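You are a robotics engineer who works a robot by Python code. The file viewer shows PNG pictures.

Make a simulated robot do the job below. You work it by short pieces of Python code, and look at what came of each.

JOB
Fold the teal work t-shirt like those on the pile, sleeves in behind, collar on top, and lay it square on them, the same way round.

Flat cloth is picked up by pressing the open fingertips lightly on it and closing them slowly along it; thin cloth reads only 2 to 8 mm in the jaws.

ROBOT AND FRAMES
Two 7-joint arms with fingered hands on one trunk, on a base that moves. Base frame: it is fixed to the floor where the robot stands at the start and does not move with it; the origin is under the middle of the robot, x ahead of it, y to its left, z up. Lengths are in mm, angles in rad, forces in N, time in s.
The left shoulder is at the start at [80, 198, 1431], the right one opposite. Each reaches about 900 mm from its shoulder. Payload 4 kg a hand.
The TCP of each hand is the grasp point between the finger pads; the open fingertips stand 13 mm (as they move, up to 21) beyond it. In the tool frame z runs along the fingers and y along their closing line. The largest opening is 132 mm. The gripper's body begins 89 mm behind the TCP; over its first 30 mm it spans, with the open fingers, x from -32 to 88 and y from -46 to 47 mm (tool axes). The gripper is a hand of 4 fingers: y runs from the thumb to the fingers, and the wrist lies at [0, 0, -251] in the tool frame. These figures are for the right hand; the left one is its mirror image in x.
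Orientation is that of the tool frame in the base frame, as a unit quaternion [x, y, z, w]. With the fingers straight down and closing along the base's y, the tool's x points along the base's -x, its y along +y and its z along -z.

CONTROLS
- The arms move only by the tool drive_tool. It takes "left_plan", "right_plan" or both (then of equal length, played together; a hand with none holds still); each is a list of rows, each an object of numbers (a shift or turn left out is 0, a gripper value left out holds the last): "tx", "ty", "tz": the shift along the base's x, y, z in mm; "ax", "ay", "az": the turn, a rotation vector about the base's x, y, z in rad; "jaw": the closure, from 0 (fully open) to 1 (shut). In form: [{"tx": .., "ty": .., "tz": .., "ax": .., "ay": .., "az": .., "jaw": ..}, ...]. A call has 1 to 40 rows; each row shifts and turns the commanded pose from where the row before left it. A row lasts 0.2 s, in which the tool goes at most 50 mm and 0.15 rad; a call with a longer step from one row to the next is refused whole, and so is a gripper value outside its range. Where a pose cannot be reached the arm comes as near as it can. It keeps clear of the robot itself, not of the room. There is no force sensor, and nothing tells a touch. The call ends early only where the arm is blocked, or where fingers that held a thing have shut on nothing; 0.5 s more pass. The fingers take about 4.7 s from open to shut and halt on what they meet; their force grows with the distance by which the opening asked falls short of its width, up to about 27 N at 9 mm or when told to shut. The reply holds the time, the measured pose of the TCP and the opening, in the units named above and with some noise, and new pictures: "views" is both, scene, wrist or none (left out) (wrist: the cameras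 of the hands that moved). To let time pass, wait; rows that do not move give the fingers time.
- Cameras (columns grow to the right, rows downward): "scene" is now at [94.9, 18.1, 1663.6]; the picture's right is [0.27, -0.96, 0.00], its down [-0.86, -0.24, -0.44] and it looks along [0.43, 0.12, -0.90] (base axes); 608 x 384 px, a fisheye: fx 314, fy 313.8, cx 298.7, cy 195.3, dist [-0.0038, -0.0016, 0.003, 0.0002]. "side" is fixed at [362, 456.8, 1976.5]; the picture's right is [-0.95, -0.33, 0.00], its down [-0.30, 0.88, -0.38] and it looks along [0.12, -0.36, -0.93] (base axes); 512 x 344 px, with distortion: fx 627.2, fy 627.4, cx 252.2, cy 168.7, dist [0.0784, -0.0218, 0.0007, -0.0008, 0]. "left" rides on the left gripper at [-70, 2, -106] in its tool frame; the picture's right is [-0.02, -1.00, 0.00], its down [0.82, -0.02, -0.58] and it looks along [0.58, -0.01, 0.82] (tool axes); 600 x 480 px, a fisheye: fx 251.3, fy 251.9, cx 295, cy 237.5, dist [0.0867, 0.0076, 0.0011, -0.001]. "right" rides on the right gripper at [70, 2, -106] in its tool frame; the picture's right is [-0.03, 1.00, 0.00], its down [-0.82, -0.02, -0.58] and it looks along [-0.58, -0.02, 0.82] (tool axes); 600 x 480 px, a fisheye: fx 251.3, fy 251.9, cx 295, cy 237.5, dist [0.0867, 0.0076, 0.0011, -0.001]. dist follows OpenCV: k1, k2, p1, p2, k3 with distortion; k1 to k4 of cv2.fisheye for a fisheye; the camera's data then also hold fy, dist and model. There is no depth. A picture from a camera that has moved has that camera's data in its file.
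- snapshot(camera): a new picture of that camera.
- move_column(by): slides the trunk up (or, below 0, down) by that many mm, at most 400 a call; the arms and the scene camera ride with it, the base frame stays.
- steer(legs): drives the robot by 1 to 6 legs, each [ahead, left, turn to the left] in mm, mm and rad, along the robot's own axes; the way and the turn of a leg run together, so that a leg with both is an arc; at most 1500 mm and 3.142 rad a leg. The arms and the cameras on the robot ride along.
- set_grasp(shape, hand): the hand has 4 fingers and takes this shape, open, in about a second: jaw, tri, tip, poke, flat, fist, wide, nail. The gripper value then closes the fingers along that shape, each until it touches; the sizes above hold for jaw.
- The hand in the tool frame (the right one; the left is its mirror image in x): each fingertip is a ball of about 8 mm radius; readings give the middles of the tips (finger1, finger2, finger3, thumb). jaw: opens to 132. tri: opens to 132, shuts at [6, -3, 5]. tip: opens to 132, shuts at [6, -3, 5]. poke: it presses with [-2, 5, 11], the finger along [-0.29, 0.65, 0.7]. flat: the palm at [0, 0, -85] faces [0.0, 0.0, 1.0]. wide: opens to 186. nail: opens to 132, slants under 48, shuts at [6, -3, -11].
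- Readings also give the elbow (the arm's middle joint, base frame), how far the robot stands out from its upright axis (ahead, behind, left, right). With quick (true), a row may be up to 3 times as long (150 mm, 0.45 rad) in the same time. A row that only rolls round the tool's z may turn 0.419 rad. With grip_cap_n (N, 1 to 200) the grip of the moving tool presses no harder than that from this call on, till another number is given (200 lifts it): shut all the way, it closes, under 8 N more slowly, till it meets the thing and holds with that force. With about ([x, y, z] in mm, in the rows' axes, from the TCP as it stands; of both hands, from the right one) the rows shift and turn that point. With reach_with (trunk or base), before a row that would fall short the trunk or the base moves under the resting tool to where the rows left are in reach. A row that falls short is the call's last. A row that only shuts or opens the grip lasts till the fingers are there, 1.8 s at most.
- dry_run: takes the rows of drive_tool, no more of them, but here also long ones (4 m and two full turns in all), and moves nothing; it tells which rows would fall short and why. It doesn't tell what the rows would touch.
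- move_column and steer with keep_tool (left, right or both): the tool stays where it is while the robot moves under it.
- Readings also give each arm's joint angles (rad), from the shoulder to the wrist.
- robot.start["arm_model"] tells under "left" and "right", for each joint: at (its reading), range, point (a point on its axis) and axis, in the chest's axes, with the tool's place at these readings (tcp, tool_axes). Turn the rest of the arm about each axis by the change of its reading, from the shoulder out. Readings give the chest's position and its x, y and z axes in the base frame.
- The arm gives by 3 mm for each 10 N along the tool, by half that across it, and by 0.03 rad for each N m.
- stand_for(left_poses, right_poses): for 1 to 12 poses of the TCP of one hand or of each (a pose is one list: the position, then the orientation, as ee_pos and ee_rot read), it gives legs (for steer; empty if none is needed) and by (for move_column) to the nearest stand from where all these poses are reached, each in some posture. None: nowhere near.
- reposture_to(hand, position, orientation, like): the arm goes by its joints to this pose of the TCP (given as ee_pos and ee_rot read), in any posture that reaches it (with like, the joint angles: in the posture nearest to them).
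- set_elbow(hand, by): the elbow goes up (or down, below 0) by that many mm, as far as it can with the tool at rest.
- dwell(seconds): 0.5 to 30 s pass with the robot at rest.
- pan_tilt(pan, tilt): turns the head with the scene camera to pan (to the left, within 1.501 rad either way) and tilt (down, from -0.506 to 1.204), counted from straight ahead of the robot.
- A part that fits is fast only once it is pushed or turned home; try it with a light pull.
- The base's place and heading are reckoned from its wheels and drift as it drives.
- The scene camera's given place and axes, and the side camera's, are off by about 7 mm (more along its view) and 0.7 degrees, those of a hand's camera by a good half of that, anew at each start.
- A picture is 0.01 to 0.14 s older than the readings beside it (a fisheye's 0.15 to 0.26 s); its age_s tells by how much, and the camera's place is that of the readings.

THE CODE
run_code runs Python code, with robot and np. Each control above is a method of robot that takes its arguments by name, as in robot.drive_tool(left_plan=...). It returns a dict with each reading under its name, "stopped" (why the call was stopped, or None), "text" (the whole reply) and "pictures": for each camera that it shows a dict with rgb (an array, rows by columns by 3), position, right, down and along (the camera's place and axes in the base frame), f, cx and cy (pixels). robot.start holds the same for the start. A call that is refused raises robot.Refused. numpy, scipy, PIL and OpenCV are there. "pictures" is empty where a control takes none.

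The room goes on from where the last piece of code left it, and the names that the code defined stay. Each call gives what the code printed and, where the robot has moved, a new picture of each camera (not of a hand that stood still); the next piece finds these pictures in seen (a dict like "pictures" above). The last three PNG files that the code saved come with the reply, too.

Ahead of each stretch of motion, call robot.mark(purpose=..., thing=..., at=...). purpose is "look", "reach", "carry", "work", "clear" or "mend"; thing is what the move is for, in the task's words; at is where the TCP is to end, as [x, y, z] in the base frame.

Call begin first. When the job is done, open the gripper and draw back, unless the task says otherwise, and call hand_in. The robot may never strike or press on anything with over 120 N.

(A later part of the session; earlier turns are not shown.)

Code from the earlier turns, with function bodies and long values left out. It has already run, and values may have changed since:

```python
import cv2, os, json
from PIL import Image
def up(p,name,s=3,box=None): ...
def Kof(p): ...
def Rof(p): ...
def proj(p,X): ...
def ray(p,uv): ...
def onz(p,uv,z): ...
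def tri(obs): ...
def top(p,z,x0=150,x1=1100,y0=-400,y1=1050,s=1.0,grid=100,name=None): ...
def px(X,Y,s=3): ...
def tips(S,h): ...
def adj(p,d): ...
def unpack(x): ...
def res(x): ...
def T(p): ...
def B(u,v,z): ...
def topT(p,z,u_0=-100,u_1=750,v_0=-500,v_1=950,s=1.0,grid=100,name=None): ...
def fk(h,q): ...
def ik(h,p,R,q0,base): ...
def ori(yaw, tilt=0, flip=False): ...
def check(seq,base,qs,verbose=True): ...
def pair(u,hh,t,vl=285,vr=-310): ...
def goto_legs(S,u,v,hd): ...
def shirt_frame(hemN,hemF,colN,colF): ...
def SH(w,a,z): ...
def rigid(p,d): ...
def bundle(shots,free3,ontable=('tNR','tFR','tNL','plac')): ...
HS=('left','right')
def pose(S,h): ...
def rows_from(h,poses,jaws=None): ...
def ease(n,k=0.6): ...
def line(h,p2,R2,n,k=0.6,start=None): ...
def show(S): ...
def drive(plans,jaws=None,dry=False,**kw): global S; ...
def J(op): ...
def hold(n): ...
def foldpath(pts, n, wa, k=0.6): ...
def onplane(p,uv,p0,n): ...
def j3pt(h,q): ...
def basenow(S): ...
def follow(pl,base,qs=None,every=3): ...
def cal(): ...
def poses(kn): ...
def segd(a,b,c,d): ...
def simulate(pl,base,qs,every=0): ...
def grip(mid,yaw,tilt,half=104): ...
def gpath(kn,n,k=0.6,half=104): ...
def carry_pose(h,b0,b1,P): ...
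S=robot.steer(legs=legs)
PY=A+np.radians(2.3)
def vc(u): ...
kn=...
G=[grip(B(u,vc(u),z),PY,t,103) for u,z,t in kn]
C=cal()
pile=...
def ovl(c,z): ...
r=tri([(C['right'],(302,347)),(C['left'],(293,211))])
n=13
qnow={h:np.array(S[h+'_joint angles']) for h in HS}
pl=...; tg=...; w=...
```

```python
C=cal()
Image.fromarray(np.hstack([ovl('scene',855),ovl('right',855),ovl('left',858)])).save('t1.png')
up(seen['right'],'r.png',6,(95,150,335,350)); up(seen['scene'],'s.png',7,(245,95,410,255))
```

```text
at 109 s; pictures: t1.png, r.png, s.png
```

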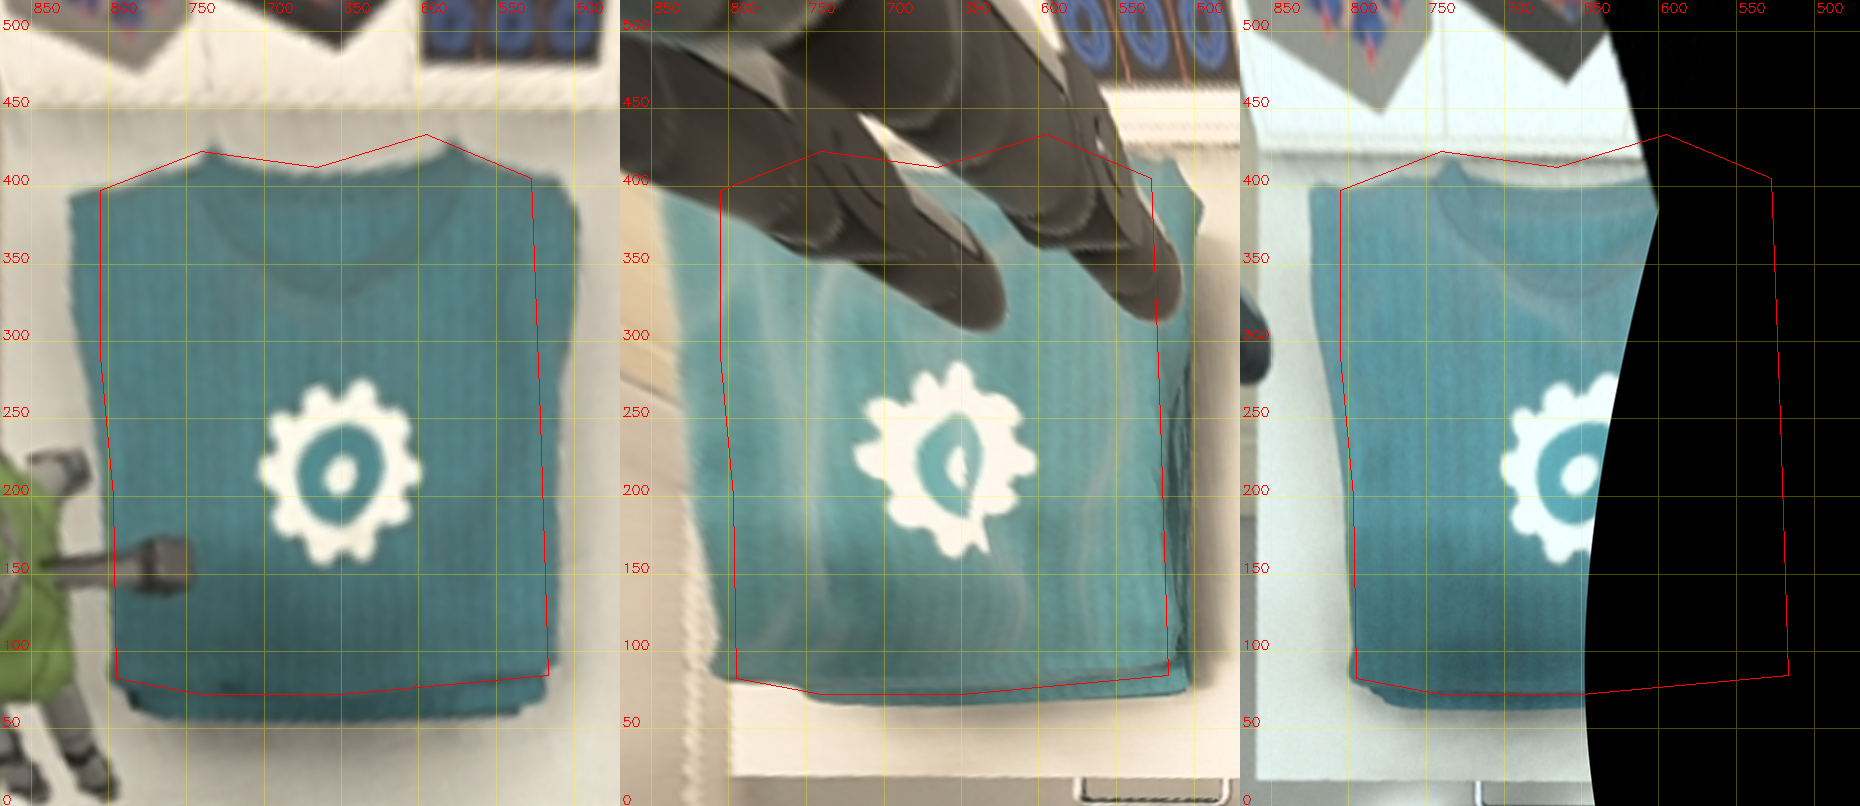

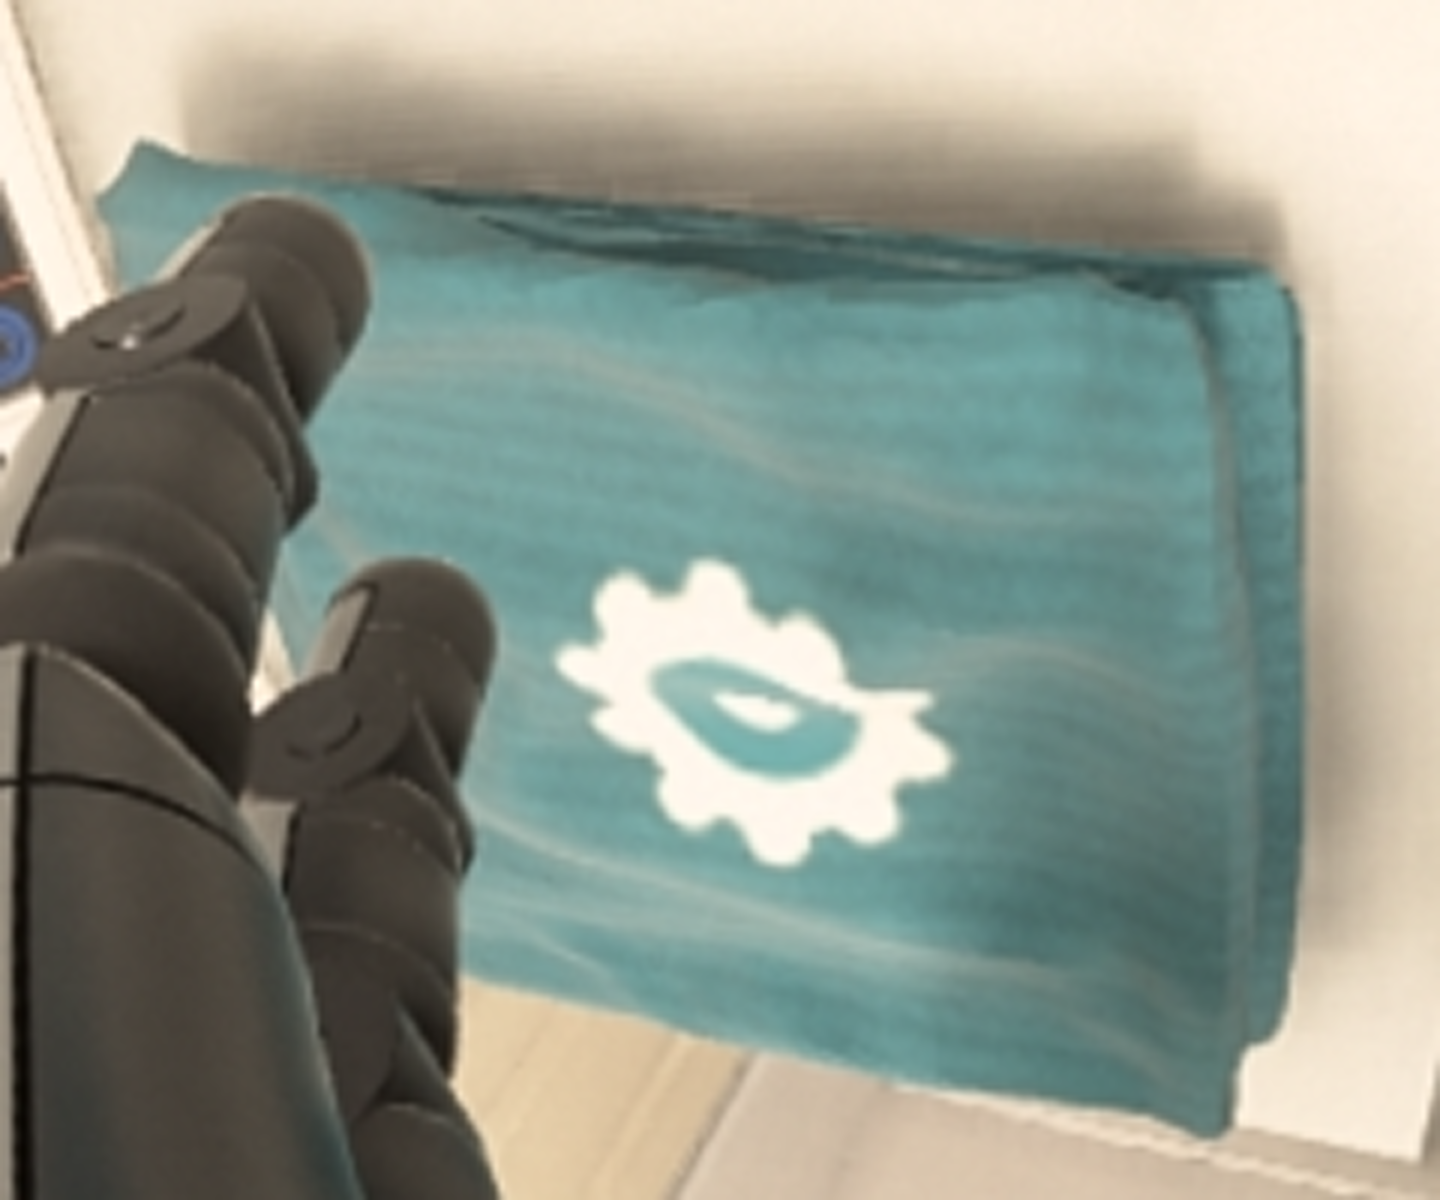

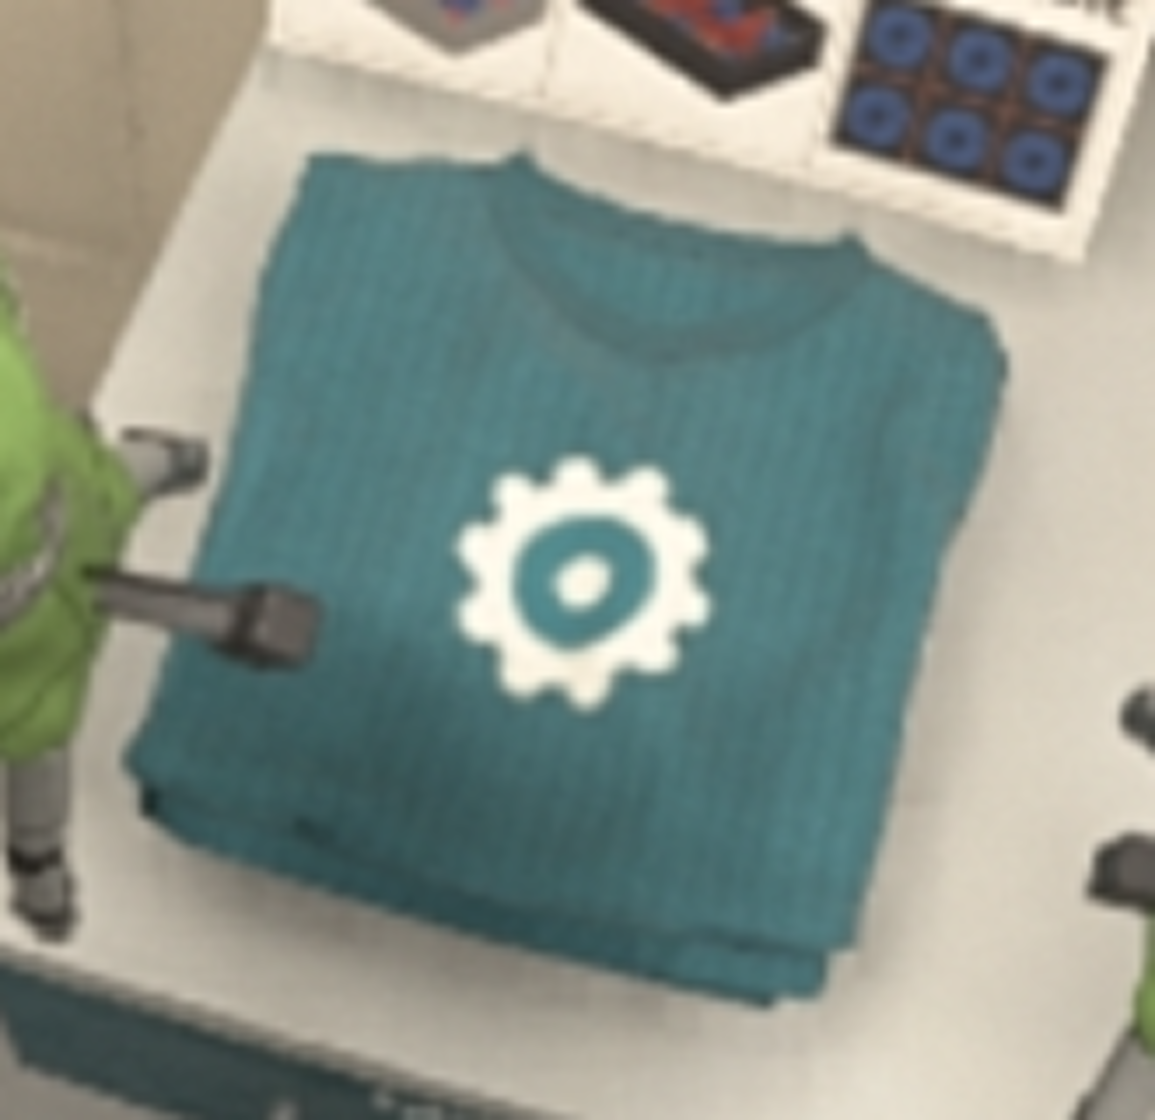

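Request:
hand_in()

```text
Handed in.
```

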